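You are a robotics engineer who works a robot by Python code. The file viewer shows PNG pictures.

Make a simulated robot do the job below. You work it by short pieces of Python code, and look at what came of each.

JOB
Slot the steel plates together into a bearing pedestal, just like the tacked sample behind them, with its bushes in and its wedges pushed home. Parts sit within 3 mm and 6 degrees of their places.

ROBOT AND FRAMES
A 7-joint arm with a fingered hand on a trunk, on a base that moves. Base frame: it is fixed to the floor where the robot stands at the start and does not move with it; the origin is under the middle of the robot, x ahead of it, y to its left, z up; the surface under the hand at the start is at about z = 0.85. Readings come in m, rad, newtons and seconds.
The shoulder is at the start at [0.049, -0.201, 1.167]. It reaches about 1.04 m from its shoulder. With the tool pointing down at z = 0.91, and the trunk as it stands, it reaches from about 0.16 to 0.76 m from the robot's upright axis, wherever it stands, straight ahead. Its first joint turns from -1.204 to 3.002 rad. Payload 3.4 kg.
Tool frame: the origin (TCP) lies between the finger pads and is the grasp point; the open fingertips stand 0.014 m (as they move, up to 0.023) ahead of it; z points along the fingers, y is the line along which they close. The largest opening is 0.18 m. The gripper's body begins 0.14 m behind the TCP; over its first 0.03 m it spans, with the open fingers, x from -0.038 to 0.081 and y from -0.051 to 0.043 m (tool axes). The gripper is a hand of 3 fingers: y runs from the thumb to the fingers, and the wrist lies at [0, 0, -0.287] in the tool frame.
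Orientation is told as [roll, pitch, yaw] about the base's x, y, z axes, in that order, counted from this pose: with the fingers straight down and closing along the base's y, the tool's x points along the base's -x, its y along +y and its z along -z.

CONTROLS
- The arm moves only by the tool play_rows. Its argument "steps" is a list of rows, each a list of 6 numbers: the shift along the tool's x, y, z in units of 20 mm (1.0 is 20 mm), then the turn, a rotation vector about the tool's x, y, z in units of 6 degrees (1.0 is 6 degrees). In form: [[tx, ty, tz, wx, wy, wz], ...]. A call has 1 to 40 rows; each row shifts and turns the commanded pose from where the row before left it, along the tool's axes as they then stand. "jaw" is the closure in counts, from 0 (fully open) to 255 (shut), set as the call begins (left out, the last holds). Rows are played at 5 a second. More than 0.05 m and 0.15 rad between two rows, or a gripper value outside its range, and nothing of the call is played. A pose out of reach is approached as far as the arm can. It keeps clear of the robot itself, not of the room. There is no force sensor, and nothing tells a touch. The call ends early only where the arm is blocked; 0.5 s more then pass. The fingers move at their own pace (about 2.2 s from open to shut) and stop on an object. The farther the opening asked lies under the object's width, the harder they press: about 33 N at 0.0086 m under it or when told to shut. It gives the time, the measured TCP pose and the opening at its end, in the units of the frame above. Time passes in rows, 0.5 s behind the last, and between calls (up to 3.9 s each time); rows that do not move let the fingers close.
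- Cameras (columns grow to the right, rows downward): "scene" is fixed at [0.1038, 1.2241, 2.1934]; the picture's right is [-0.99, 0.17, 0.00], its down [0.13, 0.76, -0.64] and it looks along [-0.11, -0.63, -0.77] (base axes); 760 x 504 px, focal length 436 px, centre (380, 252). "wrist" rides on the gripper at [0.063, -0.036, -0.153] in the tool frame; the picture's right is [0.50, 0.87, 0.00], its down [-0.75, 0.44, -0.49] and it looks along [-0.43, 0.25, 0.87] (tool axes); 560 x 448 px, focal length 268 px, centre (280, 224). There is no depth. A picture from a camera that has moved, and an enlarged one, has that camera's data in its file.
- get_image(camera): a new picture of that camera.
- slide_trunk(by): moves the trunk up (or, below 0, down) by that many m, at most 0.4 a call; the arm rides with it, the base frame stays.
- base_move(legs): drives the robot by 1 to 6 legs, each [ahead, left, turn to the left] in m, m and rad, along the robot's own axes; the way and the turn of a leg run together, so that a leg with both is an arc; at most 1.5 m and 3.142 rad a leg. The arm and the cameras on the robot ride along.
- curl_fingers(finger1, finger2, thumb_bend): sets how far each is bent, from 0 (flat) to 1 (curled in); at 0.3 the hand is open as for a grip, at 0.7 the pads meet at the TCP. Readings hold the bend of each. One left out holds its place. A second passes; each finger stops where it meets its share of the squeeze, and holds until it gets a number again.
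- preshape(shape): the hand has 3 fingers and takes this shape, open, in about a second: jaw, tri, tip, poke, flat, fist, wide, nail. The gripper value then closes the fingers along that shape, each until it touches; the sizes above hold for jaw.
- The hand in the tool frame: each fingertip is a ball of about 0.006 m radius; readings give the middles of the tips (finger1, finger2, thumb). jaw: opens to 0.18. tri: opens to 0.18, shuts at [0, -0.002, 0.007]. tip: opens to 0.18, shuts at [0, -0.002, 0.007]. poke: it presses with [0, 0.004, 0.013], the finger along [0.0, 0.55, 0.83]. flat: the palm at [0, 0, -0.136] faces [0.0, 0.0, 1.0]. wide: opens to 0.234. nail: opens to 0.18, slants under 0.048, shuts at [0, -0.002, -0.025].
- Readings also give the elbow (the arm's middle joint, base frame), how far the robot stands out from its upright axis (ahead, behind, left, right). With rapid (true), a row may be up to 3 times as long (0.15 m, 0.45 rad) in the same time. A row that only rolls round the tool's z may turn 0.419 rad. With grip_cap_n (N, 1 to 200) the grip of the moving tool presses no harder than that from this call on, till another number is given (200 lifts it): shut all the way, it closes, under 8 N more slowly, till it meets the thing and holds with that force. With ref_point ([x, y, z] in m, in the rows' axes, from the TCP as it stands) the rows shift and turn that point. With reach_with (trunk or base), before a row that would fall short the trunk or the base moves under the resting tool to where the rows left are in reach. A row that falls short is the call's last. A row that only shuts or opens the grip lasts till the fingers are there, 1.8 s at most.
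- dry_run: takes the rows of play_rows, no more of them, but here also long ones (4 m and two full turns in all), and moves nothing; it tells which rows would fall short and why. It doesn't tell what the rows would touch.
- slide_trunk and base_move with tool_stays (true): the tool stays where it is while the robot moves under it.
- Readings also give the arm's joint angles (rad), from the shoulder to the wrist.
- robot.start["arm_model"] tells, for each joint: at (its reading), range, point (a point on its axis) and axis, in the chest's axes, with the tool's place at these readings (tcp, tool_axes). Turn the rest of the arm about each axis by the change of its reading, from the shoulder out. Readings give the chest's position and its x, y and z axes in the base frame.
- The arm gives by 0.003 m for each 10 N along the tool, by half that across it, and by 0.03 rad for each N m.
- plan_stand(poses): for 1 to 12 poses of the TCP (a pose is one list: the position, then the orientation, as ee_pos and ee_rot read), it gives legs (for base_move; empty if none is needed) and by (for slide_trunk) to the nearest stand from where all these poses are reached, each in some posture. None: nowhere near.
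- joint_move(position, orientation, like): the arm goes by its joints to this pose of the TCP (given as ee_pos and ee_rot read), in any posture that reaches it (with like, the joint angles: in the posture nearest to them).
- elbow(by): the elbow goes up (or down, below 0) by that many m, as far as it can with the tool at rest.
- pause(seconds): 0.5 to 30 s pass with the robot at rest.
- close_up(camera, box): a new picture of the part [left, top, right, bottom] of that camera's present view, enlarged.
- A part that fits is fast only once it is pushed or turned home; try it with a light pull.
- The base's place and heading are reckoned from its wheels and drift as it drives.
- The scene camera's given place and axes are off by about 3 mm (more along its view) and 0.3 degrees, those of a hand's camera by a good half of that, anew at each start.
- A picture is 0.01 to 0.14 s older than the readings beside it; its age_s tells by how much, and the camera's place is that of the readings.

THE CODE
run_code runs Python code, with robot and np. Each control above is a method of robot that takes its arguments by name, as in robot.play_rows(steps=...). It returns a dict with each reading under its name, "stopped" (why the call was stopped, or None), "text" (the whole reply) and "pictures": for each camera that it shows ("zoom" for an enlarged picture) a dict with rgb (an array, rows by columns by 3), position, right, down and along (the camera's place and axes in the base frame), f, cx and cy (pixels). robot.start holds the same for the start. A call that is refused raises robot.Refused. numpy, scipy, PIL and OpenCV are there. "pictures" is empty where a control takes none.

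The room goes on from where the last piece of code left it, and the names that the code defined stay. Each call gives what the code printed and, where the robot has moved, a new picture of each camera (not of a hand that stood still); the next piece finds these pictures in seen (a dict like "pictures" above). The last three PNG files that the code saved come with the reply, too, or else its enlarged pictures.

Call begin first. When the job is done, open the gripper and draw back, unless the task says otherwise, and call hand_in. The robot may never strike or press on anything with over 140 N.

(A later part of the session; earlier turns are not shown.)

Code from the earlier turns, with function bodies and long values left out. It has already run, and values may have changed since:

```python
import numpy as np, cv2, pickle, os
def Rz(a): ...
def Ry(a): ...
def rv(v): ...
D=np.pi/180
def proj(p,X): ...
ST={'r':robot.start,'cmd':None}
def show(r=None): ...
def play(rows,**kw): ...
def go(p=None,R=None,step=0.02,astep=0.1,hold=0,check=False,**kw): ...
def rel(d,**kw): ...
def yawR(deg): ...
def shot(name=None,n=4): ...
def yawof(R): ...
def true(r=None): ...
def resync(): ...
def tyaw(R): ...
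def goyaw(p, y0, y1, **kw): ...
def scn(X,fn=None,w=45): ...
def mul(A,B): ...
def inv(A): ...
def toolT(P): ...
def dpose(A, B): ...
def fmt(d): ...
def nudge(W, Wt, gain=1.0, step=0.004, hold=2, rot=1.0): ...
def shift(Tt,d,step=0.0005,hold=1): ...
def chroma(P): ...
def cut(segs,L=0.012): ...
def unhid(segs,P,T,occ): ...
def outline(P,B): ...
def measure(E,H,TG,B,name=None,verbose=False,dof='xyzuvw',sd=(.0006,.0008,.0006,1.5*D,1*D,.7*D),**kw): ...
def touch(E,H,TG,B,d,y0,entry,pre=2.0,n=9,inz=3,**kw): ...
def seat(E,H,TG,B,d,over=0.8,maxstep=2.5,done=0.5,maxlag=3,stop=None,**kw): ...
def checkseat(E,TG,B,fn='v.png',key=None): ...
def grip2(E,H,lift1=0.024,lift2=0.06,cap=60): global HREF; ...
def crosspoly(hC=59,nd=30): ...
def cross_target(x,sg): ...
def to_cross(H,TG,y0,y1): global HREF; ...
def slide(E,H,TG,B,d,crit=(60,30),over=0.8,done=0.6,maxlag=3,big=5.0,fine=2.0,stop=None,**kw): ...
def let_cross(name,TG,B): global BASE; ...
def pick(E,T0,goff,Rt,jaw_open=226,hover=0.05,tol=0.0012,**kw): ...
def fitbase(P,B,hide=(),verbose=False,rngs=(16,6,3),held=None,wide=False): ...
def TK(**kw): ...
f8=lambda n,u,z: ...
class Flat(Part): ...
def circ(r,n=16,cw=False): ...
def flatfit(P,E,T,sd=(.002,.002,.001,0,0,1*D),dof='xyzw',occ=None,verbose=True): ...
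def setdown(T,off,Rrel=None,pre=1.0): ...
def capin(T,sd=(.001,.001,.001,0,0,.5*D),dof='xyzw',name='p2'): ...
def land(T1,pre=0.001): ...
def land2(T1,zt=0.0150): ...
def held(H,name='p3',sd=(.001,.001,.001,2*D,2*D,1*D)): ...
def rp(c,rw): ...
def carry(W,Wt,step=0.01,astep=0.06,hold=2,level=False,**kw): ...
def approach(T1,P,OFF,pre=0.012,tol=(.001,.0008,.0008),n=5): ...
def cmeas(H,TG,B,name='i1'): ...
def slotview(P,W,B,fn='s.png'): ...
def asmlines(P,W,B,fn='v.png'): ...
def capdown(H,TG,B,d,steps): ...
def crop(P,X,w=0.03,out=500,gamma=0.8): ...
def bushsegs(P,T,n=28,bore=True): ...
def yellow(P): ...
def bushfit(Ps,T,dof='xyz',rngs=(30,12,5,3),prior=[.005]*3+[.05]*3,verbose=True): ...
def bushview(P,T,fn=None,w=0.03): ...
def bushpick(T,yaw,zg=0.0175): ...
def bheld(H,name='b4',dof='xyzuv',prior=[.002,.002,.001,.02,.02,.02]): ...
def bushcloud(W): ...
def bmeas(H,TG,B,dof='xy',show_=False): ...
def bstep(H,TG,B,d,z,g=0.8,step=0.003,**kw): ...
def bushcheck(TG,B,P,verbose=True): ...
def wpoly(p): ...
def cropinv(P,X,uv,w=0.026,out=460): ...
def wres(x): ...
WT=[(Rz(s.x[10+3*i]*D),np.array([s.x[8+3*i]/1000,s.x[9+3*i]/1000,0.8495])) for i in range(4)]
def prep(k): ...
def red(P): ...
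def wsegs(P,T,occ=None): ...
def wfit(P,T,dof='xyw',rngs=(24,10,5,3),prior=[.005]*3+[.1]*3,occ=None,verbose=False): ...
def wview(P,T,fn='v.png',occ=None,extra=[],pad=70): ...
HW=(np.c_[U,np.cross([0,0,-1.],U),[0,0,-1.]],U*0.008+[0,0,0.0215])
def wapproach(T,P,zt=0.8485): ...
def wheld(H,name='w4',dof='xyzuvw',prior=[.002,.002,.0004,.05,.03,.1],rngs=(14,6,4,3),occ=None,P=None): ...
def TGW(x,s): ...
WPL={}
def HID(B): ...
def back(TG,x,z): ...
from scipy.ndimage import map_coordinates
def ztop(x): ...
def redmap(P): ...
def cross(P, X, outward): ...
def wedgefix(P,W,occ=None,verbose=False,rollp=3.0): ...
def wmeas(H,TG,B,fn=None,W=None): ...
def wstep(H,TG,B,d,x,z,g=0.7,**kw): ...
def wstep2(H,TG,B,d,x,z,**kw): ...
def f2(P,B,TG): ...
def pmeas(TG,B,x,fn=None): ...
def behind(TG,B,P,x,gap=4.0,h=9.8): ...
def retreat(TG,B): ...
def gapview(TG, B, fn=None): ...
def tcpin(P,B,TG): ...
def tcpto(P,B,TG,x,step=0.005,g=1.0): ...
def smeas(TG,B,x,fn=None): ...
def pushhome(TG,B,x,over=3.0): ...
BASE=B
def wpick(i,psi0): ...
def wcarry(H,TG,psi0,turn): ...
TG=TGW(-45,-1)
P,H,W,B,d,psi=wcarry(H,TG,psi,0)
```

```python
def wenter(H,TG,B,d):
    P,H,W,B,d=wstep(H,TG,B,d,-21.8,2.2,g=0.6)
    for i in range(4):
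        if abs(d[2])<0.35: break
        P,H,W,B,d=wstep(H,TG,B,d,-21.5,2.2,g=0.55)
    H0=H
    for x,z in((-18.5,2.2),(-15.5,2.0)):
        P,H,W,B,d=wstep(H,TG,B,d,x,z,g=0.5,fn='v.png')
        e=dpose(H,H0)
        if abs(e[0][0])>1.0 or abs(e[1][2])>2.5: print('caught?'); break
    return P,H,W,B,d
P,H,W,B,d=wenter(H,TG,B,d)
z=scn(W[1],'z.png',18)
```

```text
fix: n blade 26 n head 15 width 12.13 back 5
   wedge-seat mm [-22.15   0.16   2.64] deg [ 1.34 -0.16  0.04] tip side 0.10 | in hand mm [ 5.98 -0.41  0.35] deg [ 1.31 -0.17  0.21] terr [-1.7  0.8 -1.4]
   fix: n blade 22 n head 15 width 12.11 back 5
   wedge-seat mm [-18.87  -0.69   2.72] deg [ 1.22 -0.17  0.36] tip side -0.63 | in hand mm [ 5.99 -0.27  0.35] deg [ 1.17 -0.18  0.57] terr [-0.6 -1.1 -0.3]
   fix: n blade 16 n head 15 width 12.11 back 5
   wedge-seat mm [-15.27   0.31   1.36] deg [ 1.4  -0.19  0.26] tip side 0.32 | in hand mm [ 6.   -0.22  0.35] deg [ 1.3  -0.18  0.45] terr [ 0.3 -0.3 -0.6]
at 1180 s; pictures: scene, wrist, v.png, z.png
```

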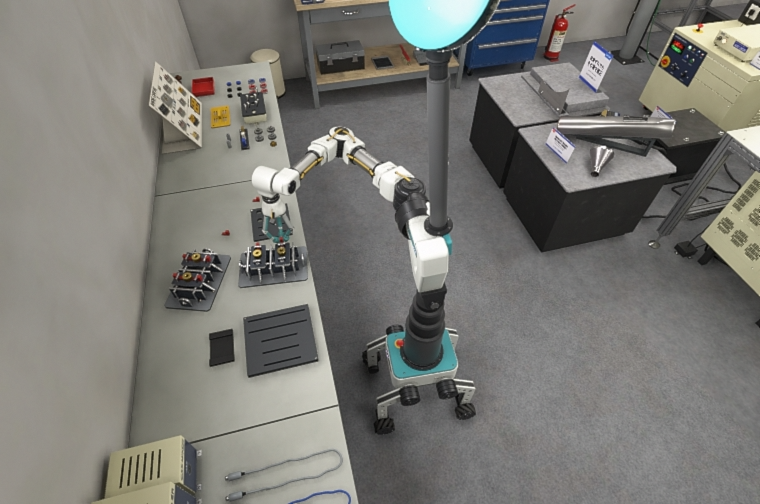

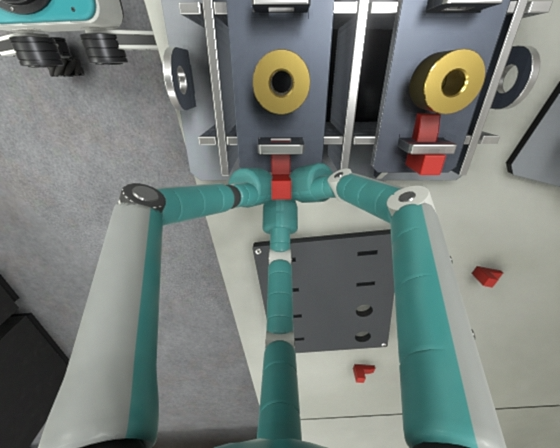

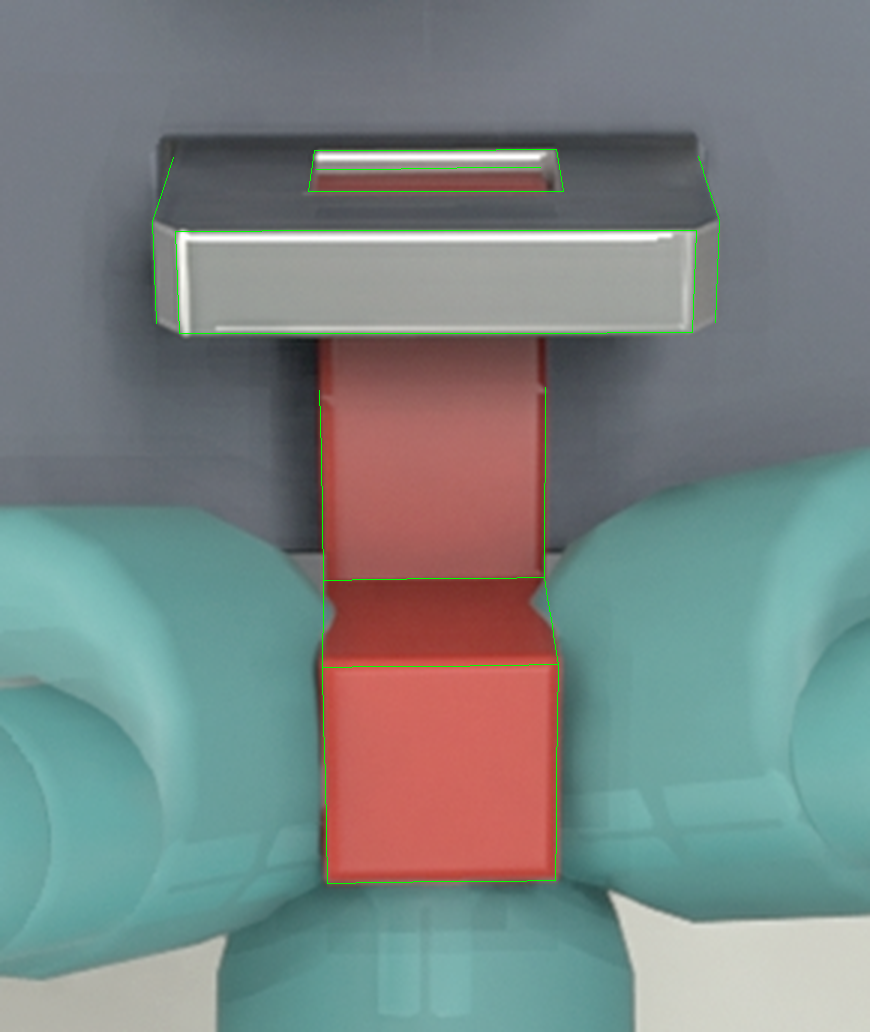

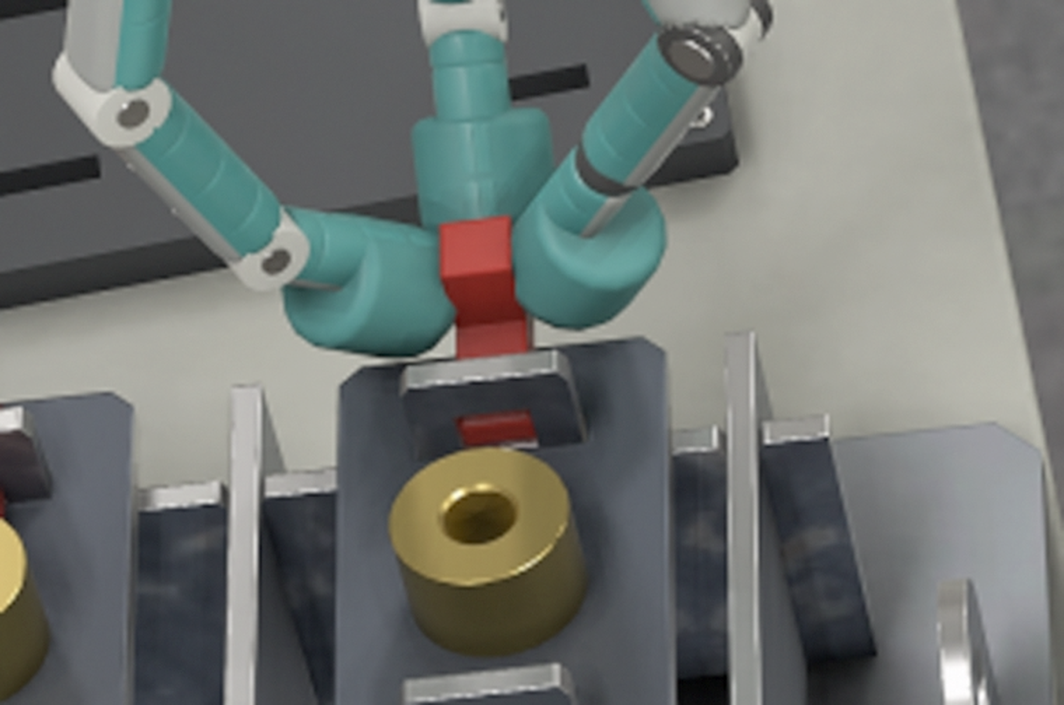

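```python
def pushhome(TG,B,x,over=2.2):
    r=play([[0]*6]*4,jaw=145,grip_cap_n=200)
    P,W,B,d,f=pmeas(TG,B,x)
    if not -12<d[0][0]<0.5 or abs(d[1][2])>8: raise RuntimeError('wedge not as expected')
    P,W,B,d,f=behind(TG,B,P,d[0][0])
    for i in range(7):
        need=(-17.3+over)-f[0]
        if need<0.7 or (d[0][0]>-0.75 and f[0]>-16.6): break
        shift(mul(B,TG),[min(need,3.5),-f[1]*.4,(9.8-f[2])*.4],step=0.001,hold=2); P,W,B,d,f=pmeas(TG,B,d[0][0])
    retreat(TG,B)
    return gapview(TG,B,'g.png')
def wfinish(H,TG,B,d):
    P,H,W,B,d=wstep2(H,TG,B,d,-11.5,1.2)
    xs=-8.0+max(0,min(3,dpose(H,HW)[0][0]-2))
    P,H,W,B,d=wstep2(H,TG,B,d,xs,0.3,fn='a.png')
    if d[0][0]<-10.5: raise RuntimeError('stuck')
    r=play([[0]*6]*3,jaw=222)
    rel([0,0,0.02],step=0.004); rel([0,0,0.008],step=0.01,hold=1)
    return pushhome(TG,B,d[0][0])
P,B,a=wfinish(H,TG,B,d)
WPL['B-']=TG; BASE=B
```

```text
fix: n blade 14 n head 15 width 12.12 back 5
   wedge-seat mm [-11.71  -0.53   0.39] deg [ 1.61 -0.24  1.07] tip side -0.25 | in hand mm [5.9  0.05 0.35] deg [ 1.55 -0.18  1.26] terr [-0.1  0.3 -0.9]
   fix: n blade 16 n head 15 width 12.09 back 5
   wedge-seat mm [-4.44  0.34  1.82] deg [ 0.76 -0.24  0.65] tip side 0.52 | in hand mm [ 6.29 -0.3   0.34] deg [ 0.79 -0.19  0.82] terr [-0.6 -0.9 -0.5]
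wedge mm [-4.46  0.46 -0.  ] deg [-0.21 -0.   -0.6 ] | finger [-63.4   1.3  42.7] tip [-39.   21.5   6.9] terr [-0.6 -0.6 -1.3] B [328.7 119. ] -1.87
wedge mm [-4.94  0.49 -0.  ] deg [-0.15 -0.   -0.7 ] | finger [-27.5   0.2  13. ] tip [-39.   21.5   6.9] terr [ 0.3 -0.  -0.9] B [328.2 119.8] -1.95
wedge mm [-4.98  0.51 -0.  ] deg [-0.15 -0.   -0.68] | finger [-24.4   0.5   9.9] tip [-39.   21.5   6.9] terr [ 0.1  1.3 -1.5] B [327.8 120.2] -1.85
wedge mm [-4.89  0.51 -0.  ] deg [-0.1  -0.   -0.59] | finger [-21.3  -0.7   9.9] tip [-39.   21.5   6.9] terr [ 1.5 -0.  -0.4] B [328.4 119.3] -1.84
wedge mm [-1.17  0.3   0.  ] deg [-0.18  0.   -0.78] | finger [-17.5   0.3   9.9] tip [-39.   21.5   6.9] terr [-0.6 -0.5 -1. ] B [327.9 120.5] -1.87
wedge mm [-0.58  0.42 -0.  ] deg [-0.13 -0.    0.1 ] | finger [-17.1   0.1   9.3] tip [-40.1  22.5   6.9] terr [-0.7 -0.3 -0.4] B [328.2 120.2] -1.9
wedge mm [ 0.01  0.49 -0.  ] deg [ 0.07  0.   -0.02] | finger [-15.9   0.1   8.7] tip [-40.1  22.5   6.9] terr [-1.5 -1.3 -1.7] B [327.8 120.4] -1.91
camera over gap [  3.6  -1.  205.5]
at 1202 s; pictures: scene, wrist, a.png, g.png
```

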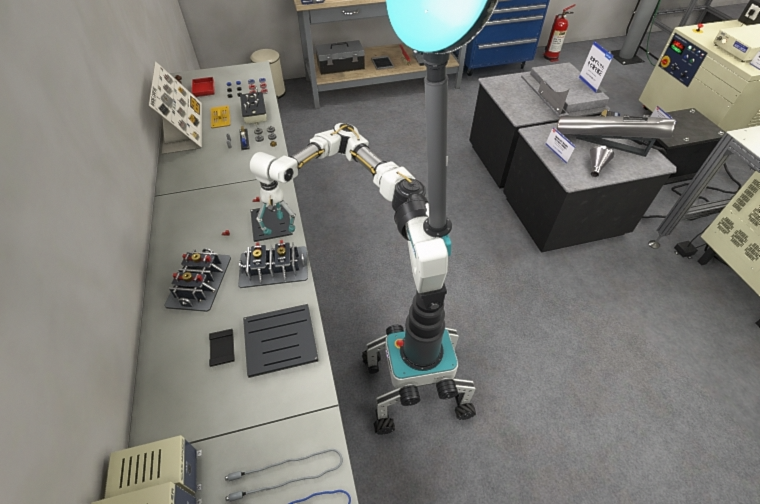

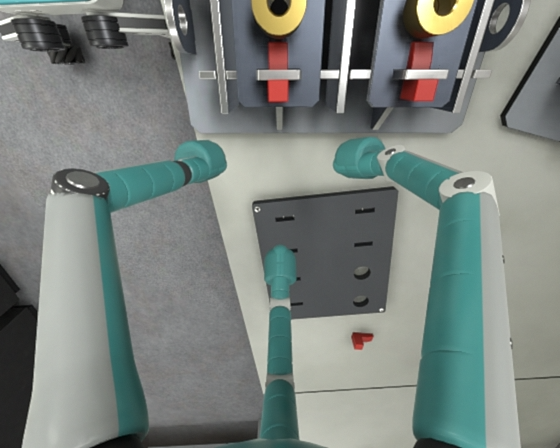

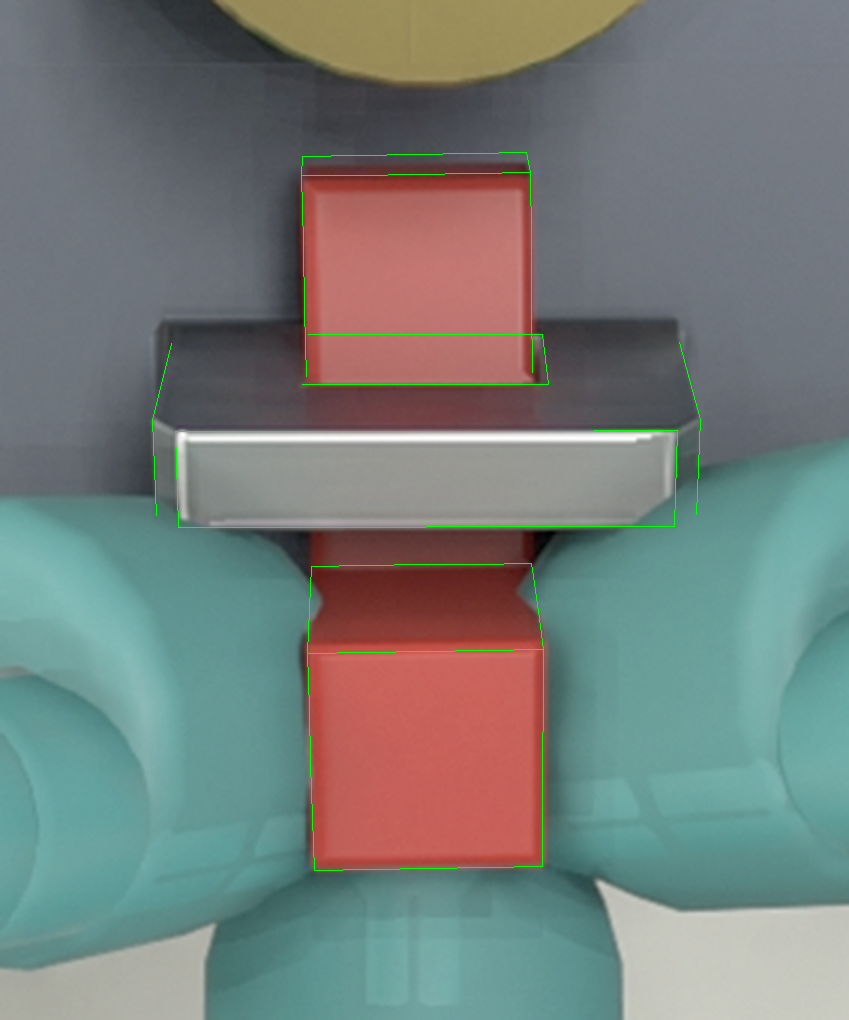

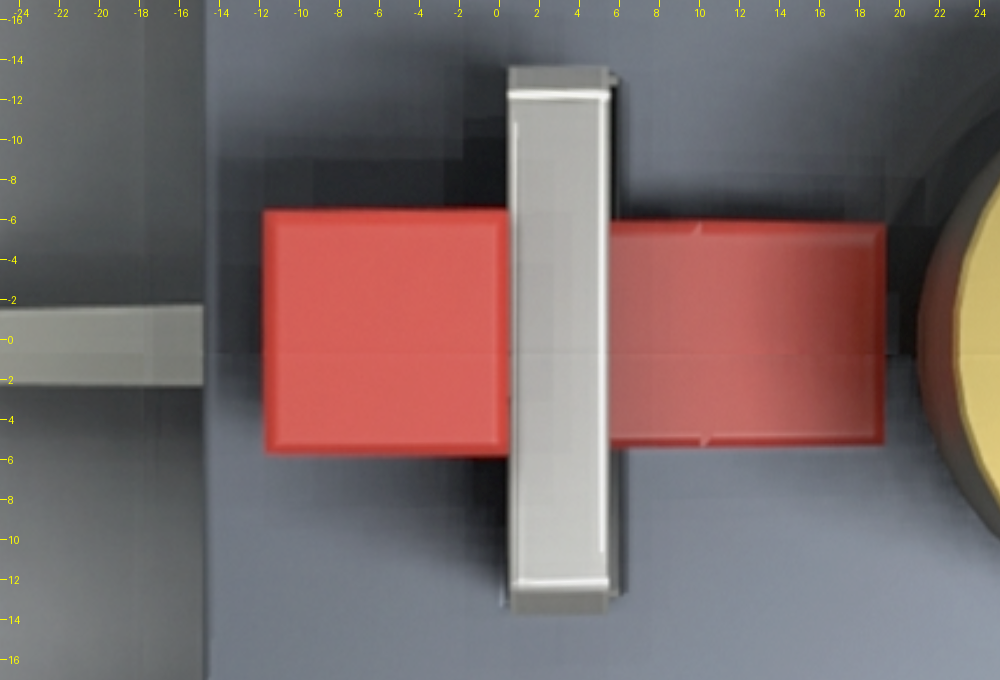

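```python
P,W,H,psi=wpick(2,tyaw(ST['cmd'][1]))
```

```text
t 1208.7 pos [ 0.5091 -0.0856  0.9246] rpy° [  0.     0.23 135.91] w 0.0418 q [ 1.72  0.6  -1.53  0.77  1.54 -1.65  2.51]  
fit d(mm) [-0.01  0.    0.  ] turn° [0.   0.   0.01] n [105, 20] inl 0.91 med 0.31
[ 0.5161 -0.0888  0.8485] -14.401270640367956
wedge in tool mm [  0.27   0.46 -13.53] deg [0.1  0.13 0.3 ]
wedge in tool mm [-1.12  0.26 -0.69] deg [-0.01  0.16  0.31]
wedge in tool mm [ 1.31 -0.43  1.18] deg [0.01 0.14 0.28]
wedge in tool mm [-1.08  0.48 -2.4 ] deg [0.04 0.14 0.29]
wedge in tool mm [-0.14  0.63  0.7 ] deg [0.1  0.15 0.28]
wedge in hand mm [-0.08 -2.88  0.7 ] deg [0.11 0.15 4.46] [[12.0, 7.6, 6.6], [-6.2, 3.8, 5.9], [0.0, -7.3, 7.2]]
   fix: n blade 17 n head 15 width 11.95 back 5
mm [-0.27 -2.47  0.69] deg [1.52 0.2  3.55]
at 1221 s; pictures: scene, wrist, v.png
```

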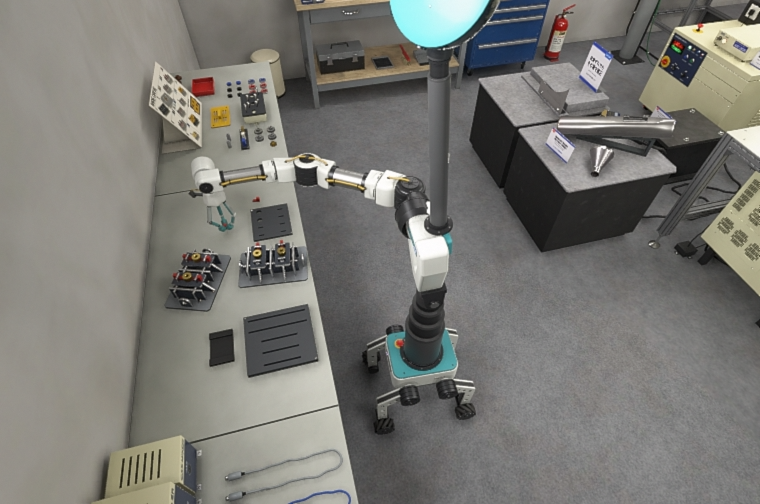

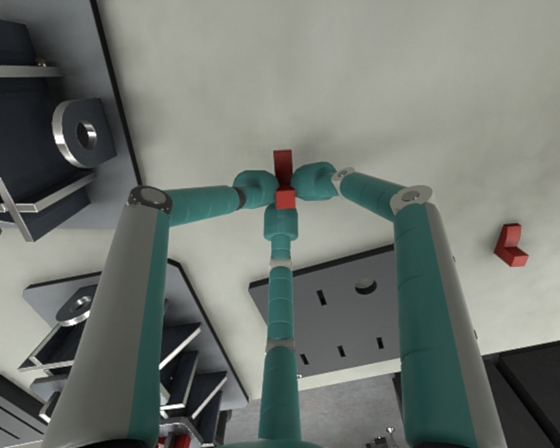

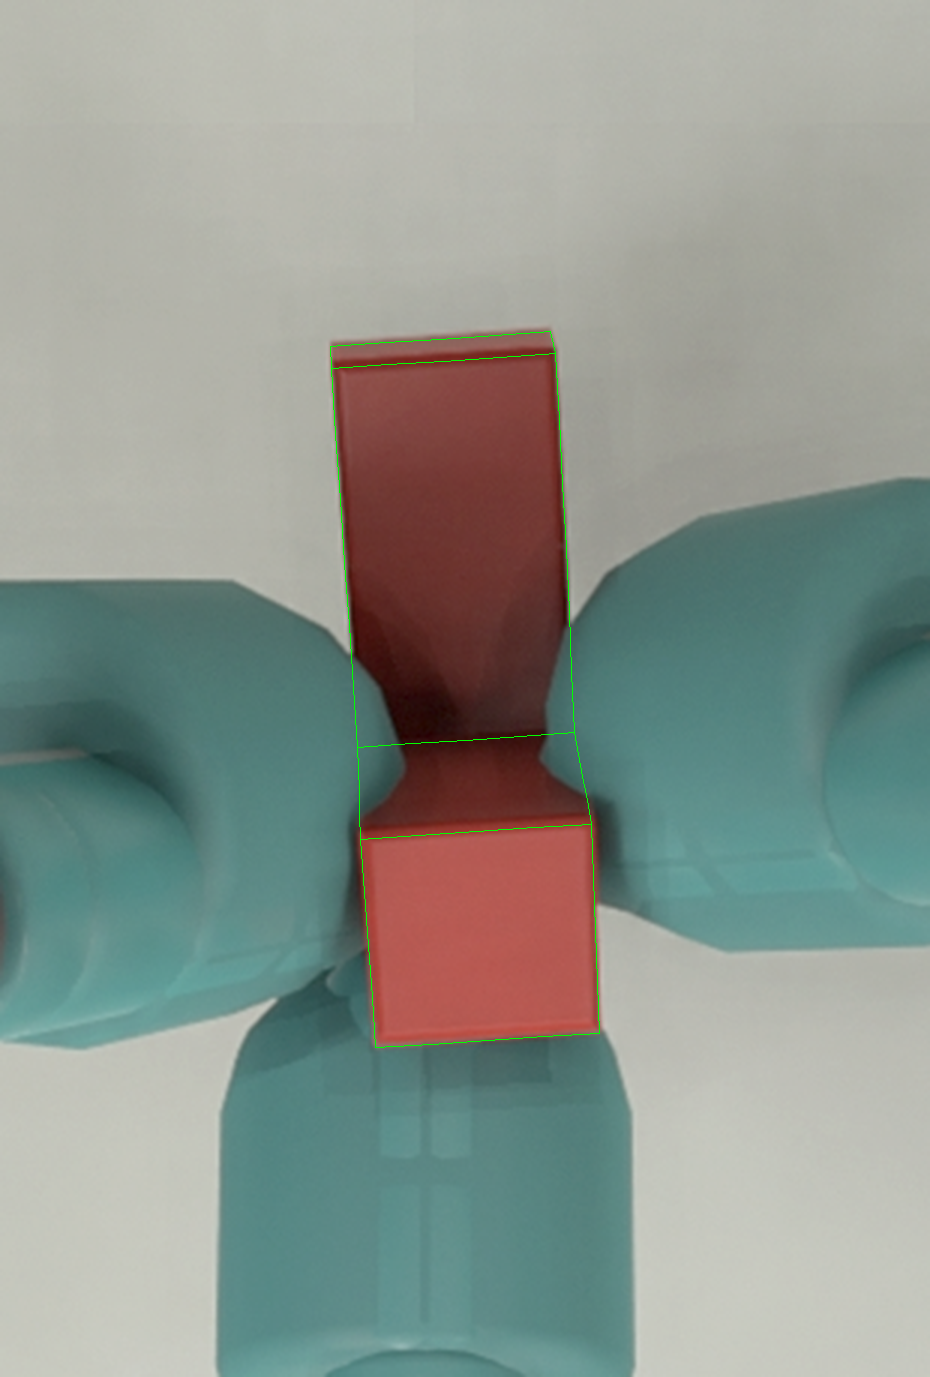

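```python
TG=TGW(45,1)
P,H,W,B,d,psi=wcarry(H,TG,psi,360)
z=scn(W[1],'z.png',18)
```

```text
-224.30332556367424 54.46545838706064
t 1232.4 pos [0.3765 0.189  0.9721] rpy° [ 0.29  0.06 54.6 ] w 0.0068 q [ 1.74  0.68 -1.41  1.74  1.66 -1.77 -1.44]  
   fix: n blade 17 n head 11 width 11.99 back 0
   wedge-seat mm [-25.73  -1.38  30.11] deg [0.03 0.18 3.87] tip side -0.03 | in hand mm [-0.29 -2.08  0.7 ] deg [0.1  0.1  7.52] terr [-1.2 -0.6  0.2]
   fix: n blade 16 n head 11 width 12.16 back 0
   wedge-seat mm [-26.02   0.17   7.76] deg [-0.66  0.37  0.6 ] tip side 0.41 | in hand mm [-0.28 -2.18  0.7 ] deg [-0.68  0.05  7.77] terr [ 0.4 -0.3 -0.1]
   fix: n blade 16 n head 11 width 12.19 back 0
   wedge-seat mm [-23.33  -0.62   3.17] deg [0.03 0.37 0.21] tip side -0.55 | in hand mm [-0.3  -2.02  0.7 ] deg [-0.    0.09  7.38] terr [-1.2  0.  -0.3]
at 1236 s; pictures: scene, wrist, v.png, z.png
```

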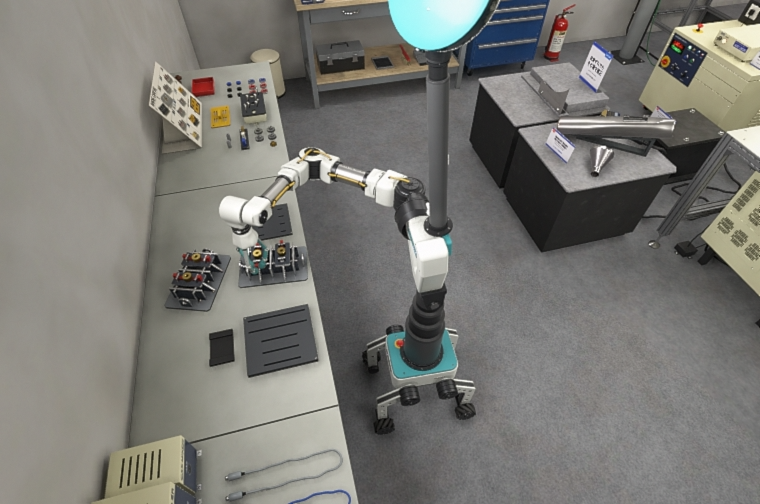

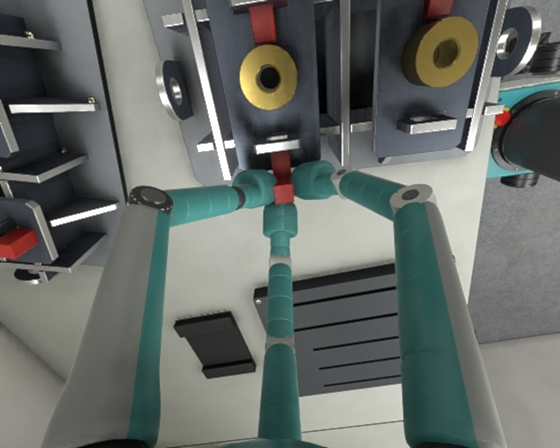

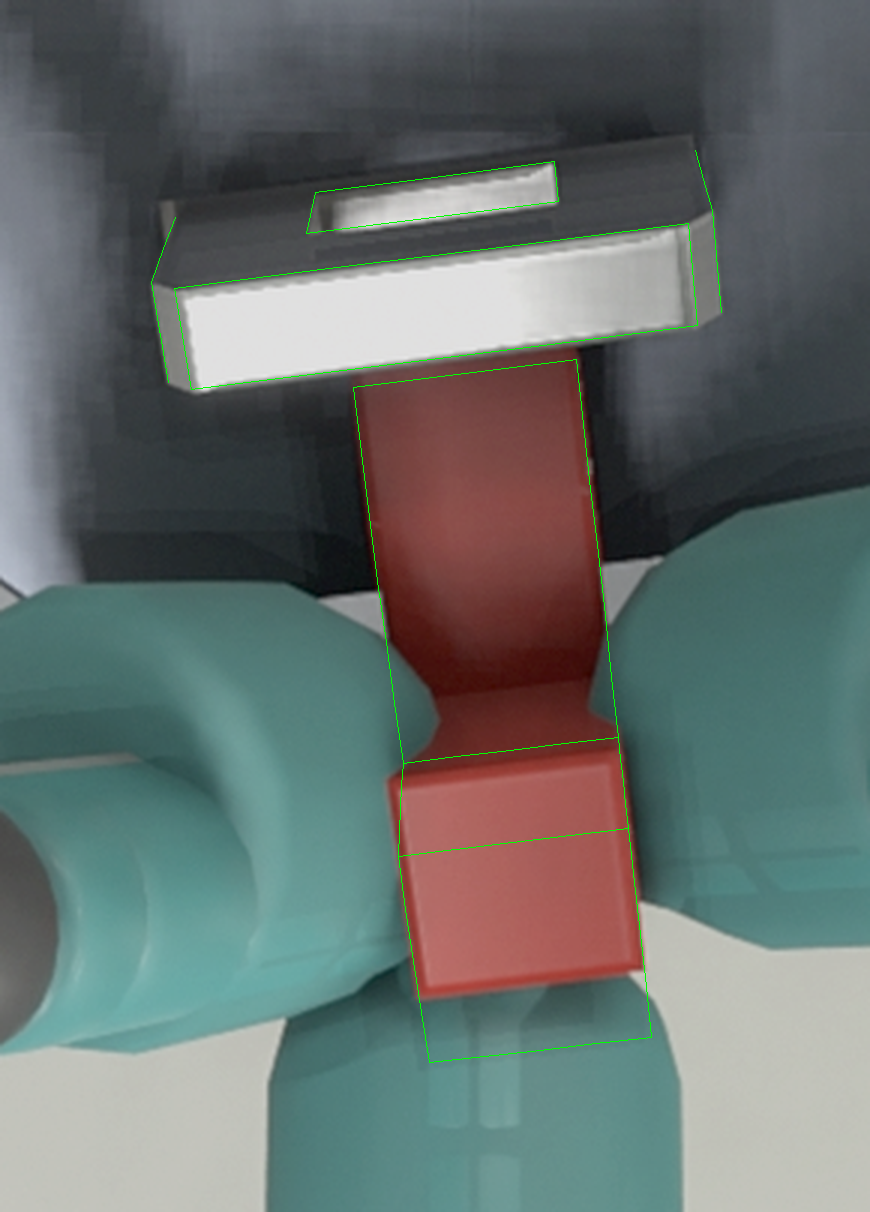

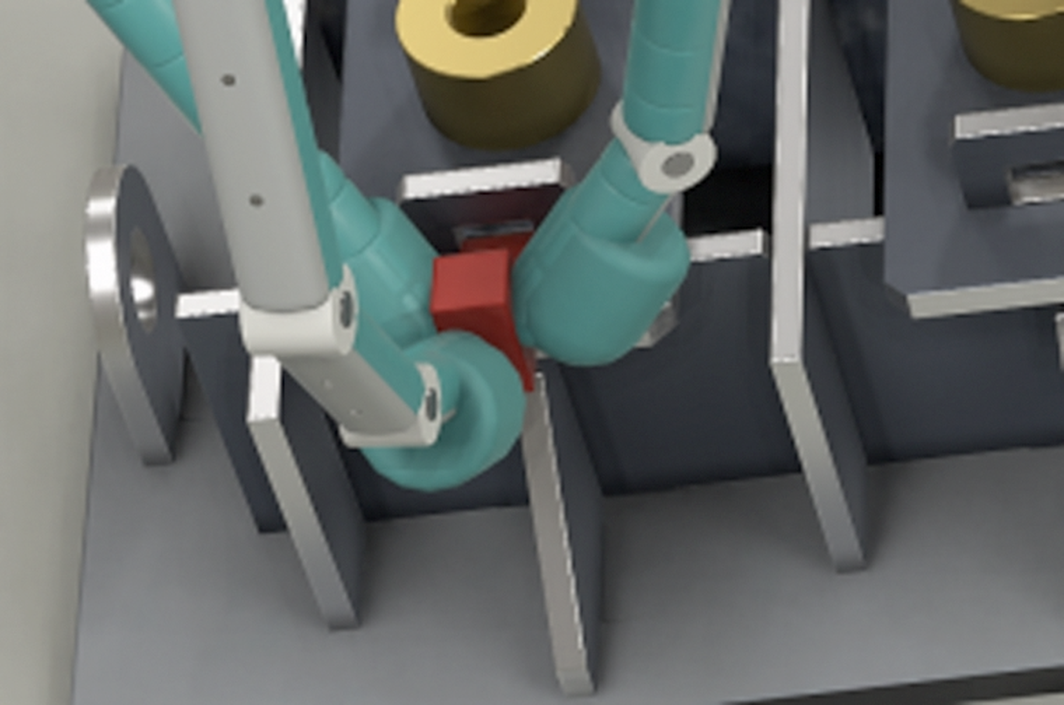

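```python
_wf=wedgefix
def wedgefix(P,W,occ=None,verbose=False,rollp=3.0):
    s=np.arange(-20,-2,0.08); uv=proj(P,(np.c_[s,0*s,21.6+0*s]/1000)@W[0].T+W[1]); v=map_coordinates(redmap(P),[uv[:,1]-.5,uv[:,0]-.5],order=1)
    dx=s[np.argmax(v>0.5*np.percentile(v,90))]+12
    return _wf(P,mul(W,(np.eye(3),np.array([dx/1000,0,0]))),occ,verbose,rollp)
P,H,W,B,d=wmeas(H,TG,B)
shift(mul(B,TG),[-2.5,0,0],step=0.001,hold=2)
P,H,W,B,d=wmeas(H,TG,B,fn='v.png'); print(ST['r']['fingertips'])
```

```text
fix: n blade 19 n head 15 width 12.13 back 5
   wedge-seat mm [-19.61  -0.6    3.15] deg [0.16 0.37 0.05] tip side -0.59 | in hand mm [ 3.39 -1.53  0.7 ] deg [0.12 0.1  7.22] terr [-1.2  0.  -0.3]
   fix: n blade 21 n head 15 width 12.12 back 5
   wedge-seat mm [-21.67   0.12   2.52] deg [0.18 0.37 0.14] tip side 0.16 | in hand mm [ 3.38 -1.56  0.7 ] deg [0.15 0.1  7.3 ] terr [0.6 0.4 0.5]
[[0.0127, 0.0064, 0.0076], [-0.0041, 0.0021, 0.0058], [-0.0004, -0.008, 0.0068]]
at 1238 s; pictures: scene, wrist, v.png
```

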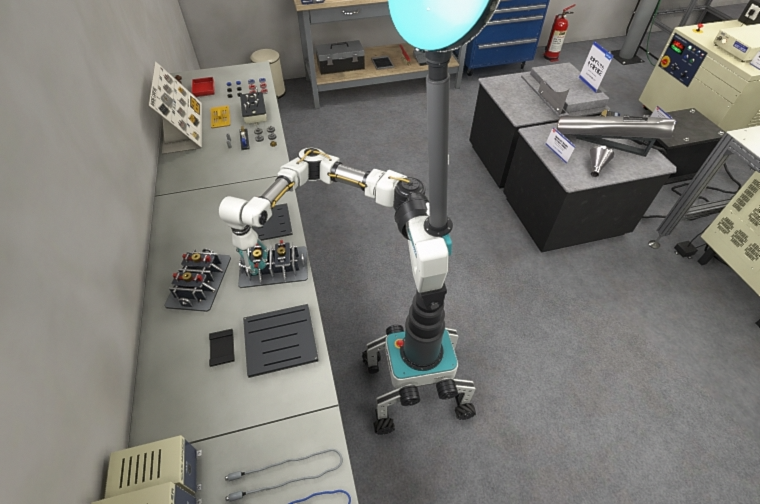

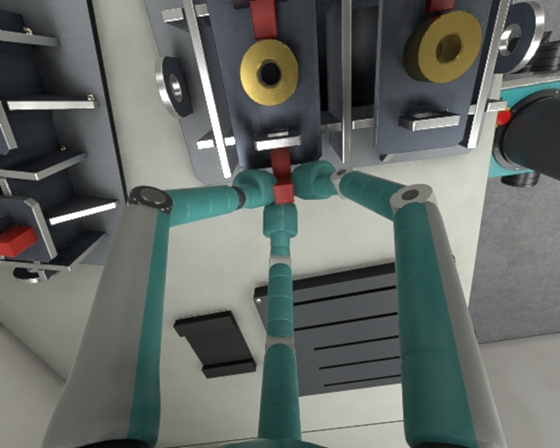

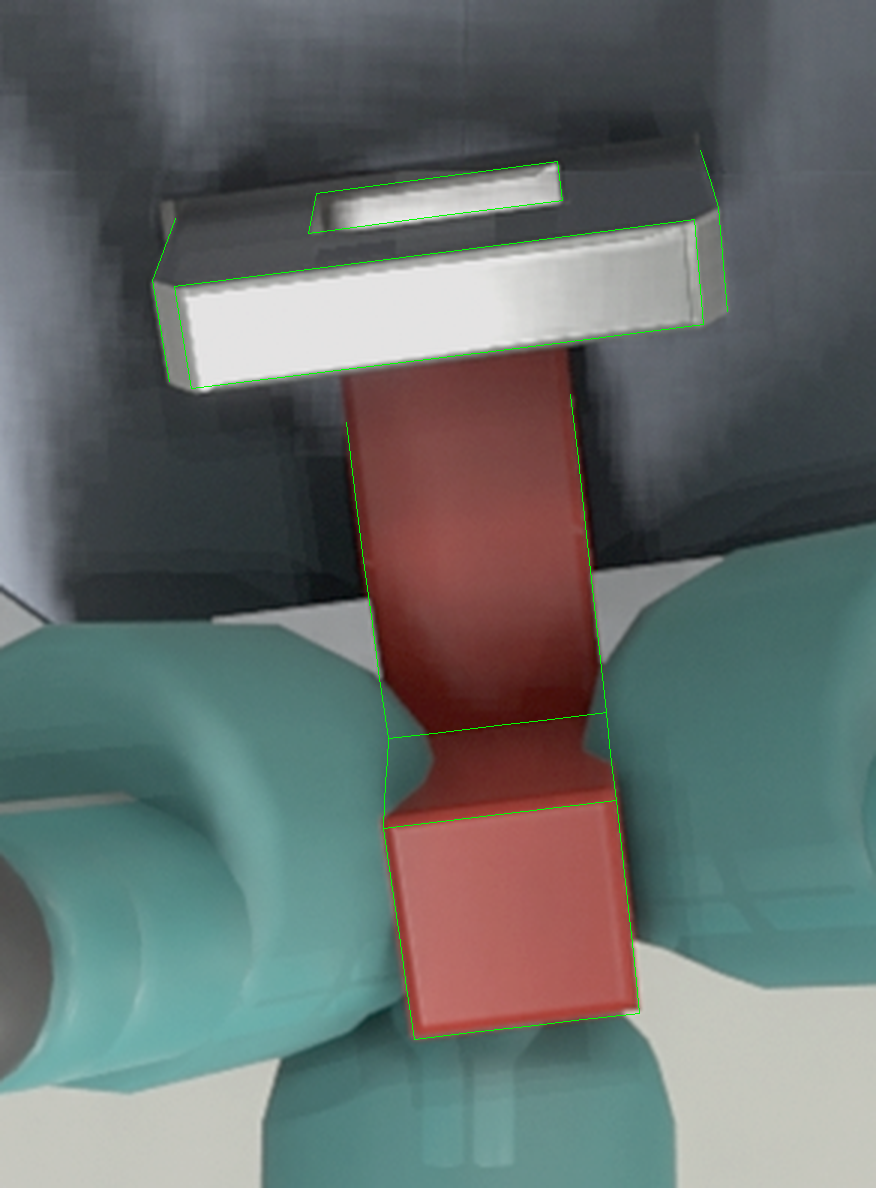

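```python
P,H,W,B,d=wenter(H,TG,B,d)
z=scn(W[1],'z.png',18)
```

```text
fix: n blade 21 n head 15 width 12.12 back 5
   wedge-seat mm [-21.58   0.13   2.55] deg [0.39 0.38 0.21] tip side 0.19 | in hand mm [ 3.35 -1.55  0.7 ] deg [0.35 0.11 7.37] terr [0.7 0.2 1. ]
   fix: n blade 17 n head 15 width 12.14 back 5
   wedge-seat mm [-18.72   0.39   2.61] deg [0.37 0.36 0.1 ] tip side 0.41 | in hand mm [ 3.36 -1.56  0.7 ] deg [0.35 0.11 7.27] terr [-0.1 -0.2  0.7]
   fix: n blade 10 n head 15 width 12.12 back 5
   wedge-seat mm [-14.7   -0.52   1.98] deg [ 0.46  0.36 -0.08] tip side -0.57 | in hand mm [ 3.34 -1.52  0.7 ] deg [0.43 0.12 7.08] terr [-1.2 -0.9  0.6]
at 1243 s; pictures: scene, wrist, v.png, z.png
```

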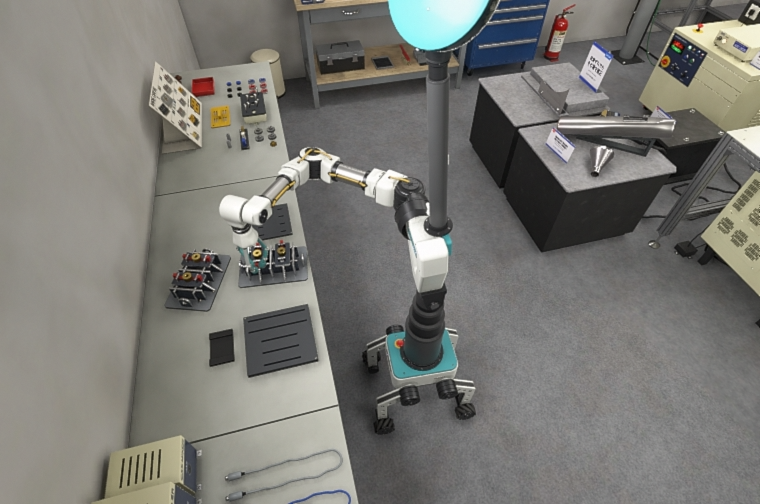

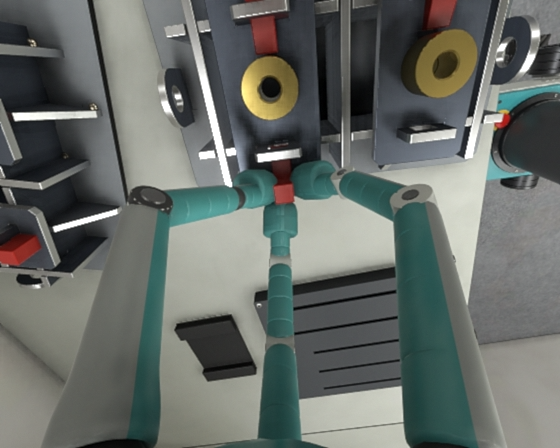

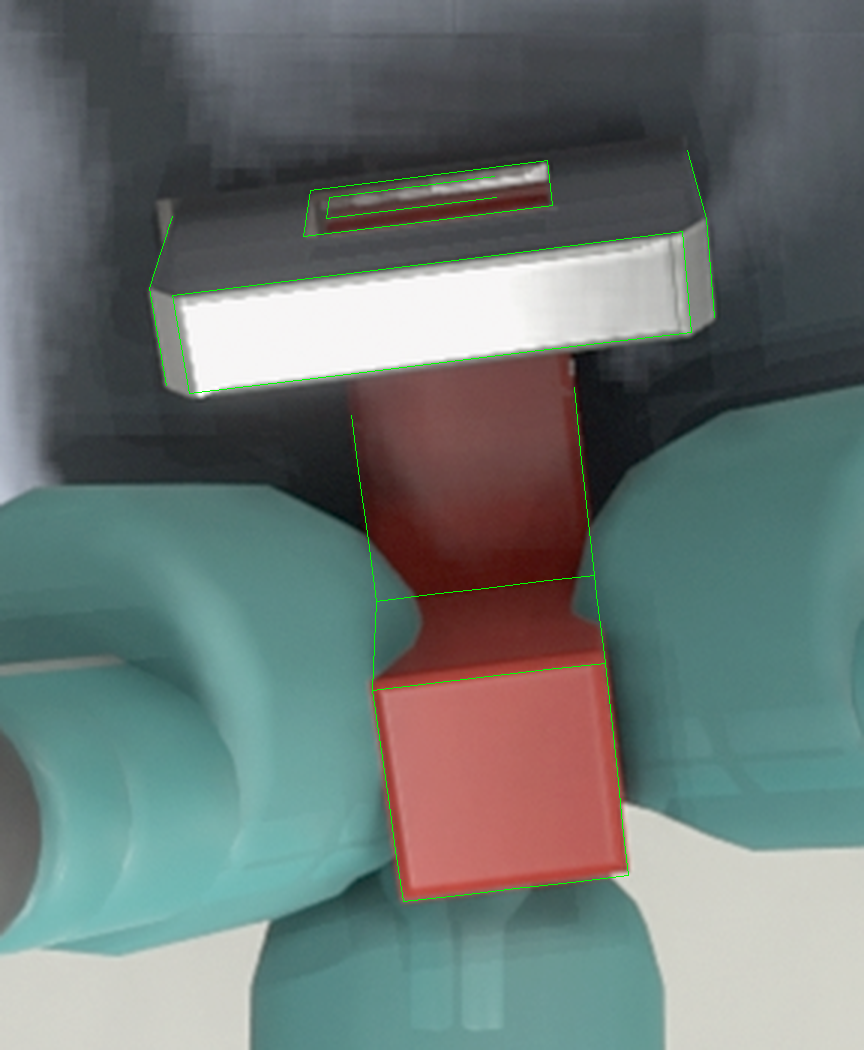

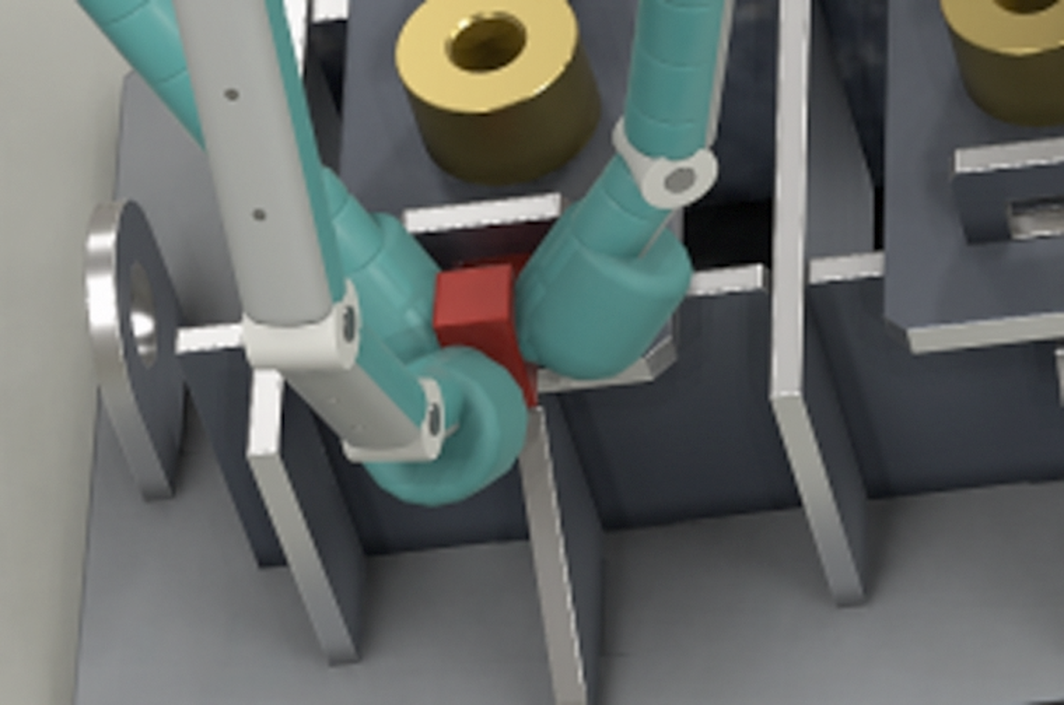

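```python
def wfinish(H,TG,B,d):
    P,H,W,B,d=wstep2(H,TG,B,d,-11.5,1.2)
    e=dpose(H,HW); xs=-8.0+max(-2,min(3,e[0][0]-2))-abs(e[1][2])*0.3
    P,H,W,B,d=wstep2(H,TG,B,d,xs,0.3,fn='a.png')
    if d[0][0]<-11.5: raise RuntimeError('stuck')
    r=play([[0]*6]*3,jaw=220)
    rel([0,0,0.02],step=0.004); rel([0,0,0.008],step=0.01,hold=1)
    go(None,Rz((yawof(mul(B,TG)[0])-yawof(toolT(P)[0]@HW[0]))*D)@ST['cmd'][1])
    return pushhome(TG,B,d[0][0])
P,B,a=wfinish(H,TG,B,d)
WPL['A+']=TG; BASE=B
```

```text
fix: n blade 8 n head 15 width 12.11 back 5
   wedge-seat mm [-13.51   0.11   0.78] deg [ 0.18  0.34 -0.72] tip side -0.14 | in hand mm [ 2.66 -2.01  0.7 ] deg [0.16 0.11 6.46] terr [-0.5 -0.2  0.2]
   fix: n blade 4 n head 15 width 12.11 back 5
   wedge-seat mm [-11.84   0.49   2.12] deg [ 1.41 -0.45 -1.22] tip side -0.01 | in hand mm [ 2.58 -1.88  0.7 ] deg [1.46 0.18 5.9 ] terr [-0.   1.8  2.6]
Traceback (most recent call last):
  File "code167", line 10, in <module>
    P,B,a=wfinish(H,TG,B,d)
          ~~~~~~~^^^^^^^^^^
  File "code167", line 5, in wfinish
    if d[0][0]<-11.5: raise RuntimeError('stuck')
                      ^^^^^^^^^^^^^^^^^^^^^^^^^^^
RuntimeError: stuck
at 1247 s; pictures: scene, wrist, a.png
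```

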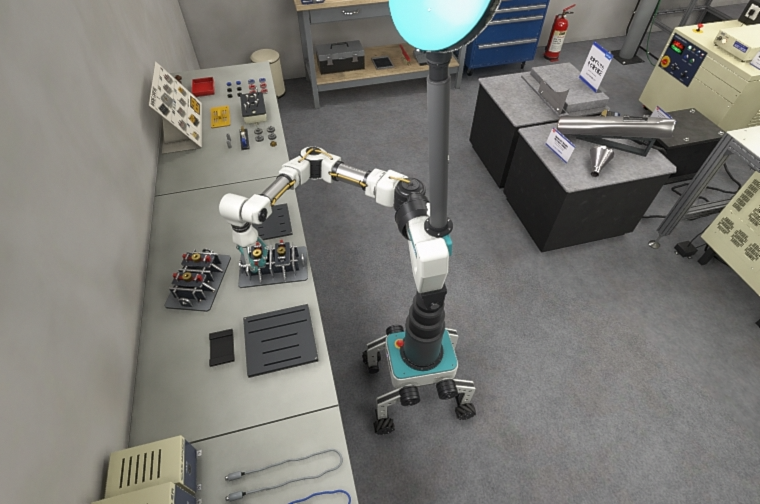

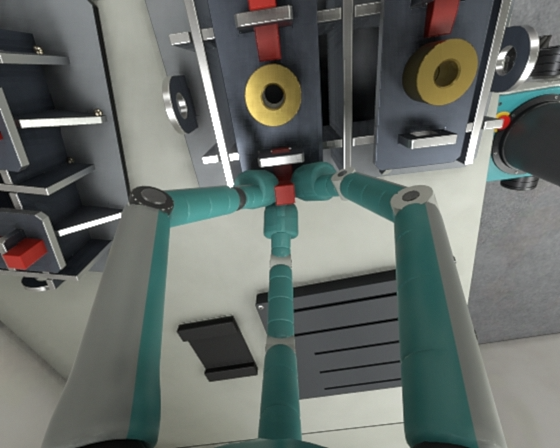

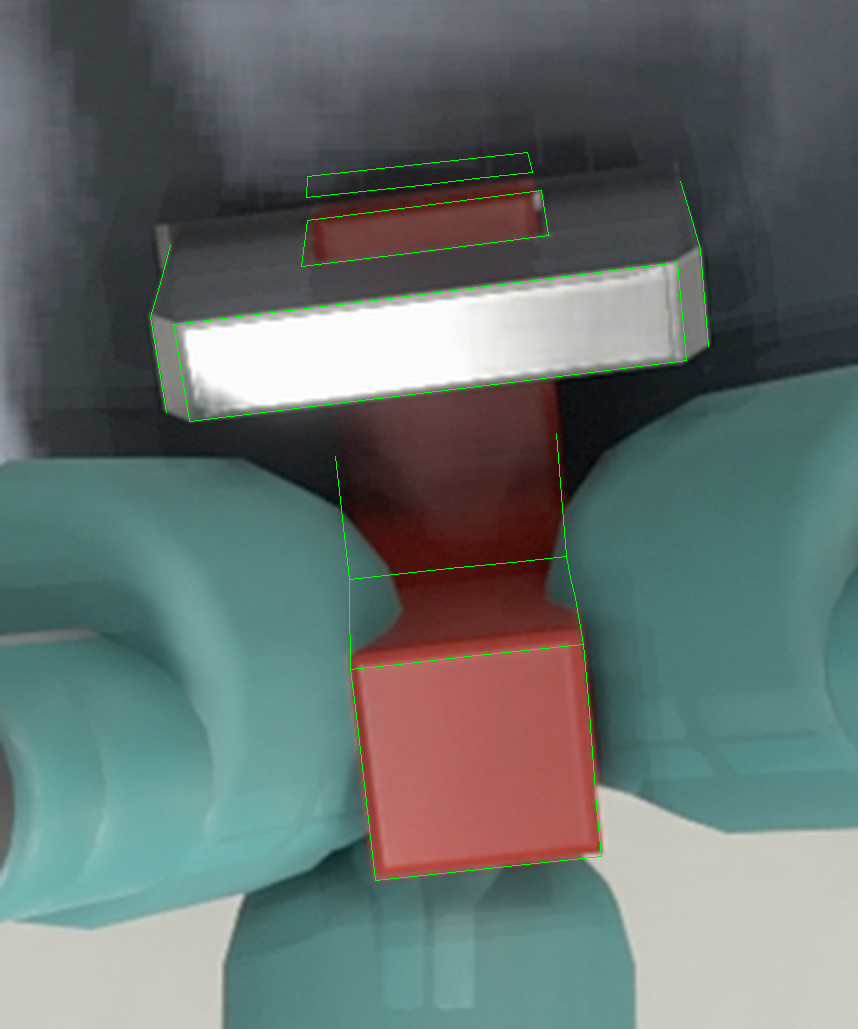

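```python
P,H,W,B,d=wmeas(H,TG,B)
Tt=mul(B,TG)
shift(Tt,[-2.0,0,2.0],step=0.001,hold=1)
piv=Tt[0]@np.array([0.006,0,0.002])+Tt[1]; dR=rv(Tt[0][:,1]*(-6*D)); pt,Rt=true(); pc,Rc=ST['cmd']
go(pc+(piv+dR@(pt-piv)-pt),dR@Rc,step=0.001,astep=0.02,hold=2)
# the model is turned nose-down in the hand to match
H=mul(H,(Ry(6.5*D),np.array([-0.012,0,0.0218])-Ry(6.5*D)@np.array([-0.012,0,0.0218])+[0,0,0.0009]))
P,H,W,B,d=wmeas(H,TG,B,fn='v.png')
z=scn(W[1],'z.png',18)
```

```text
fix: n blade 4 n head 15 width 12.10 back 5
   wedge-seat mm [-11.84   0.5    2.12] deg [ 1.44 -0.44 -1.24] tip side -0.01 | in hand mm [ 2.58 -1.88  0.7 ] deg [1.48 0.19 5.89] terr [-0.   1.8  2.6]
   fix: n blade 10 n head 15 width 12.15 back 5
   wedge-seat mm [-14.19  -0.52  -0.54] deg [ 1.23 -0.36  0.01] tip side -0.58 | in hand mm [ 0.97 -1.8   0.28] deg [0.81 6.65 7.02] terr [-1.2  0.6  0.6]
at 1250 s; pictures: scene, wrist, v.png, z.png
```

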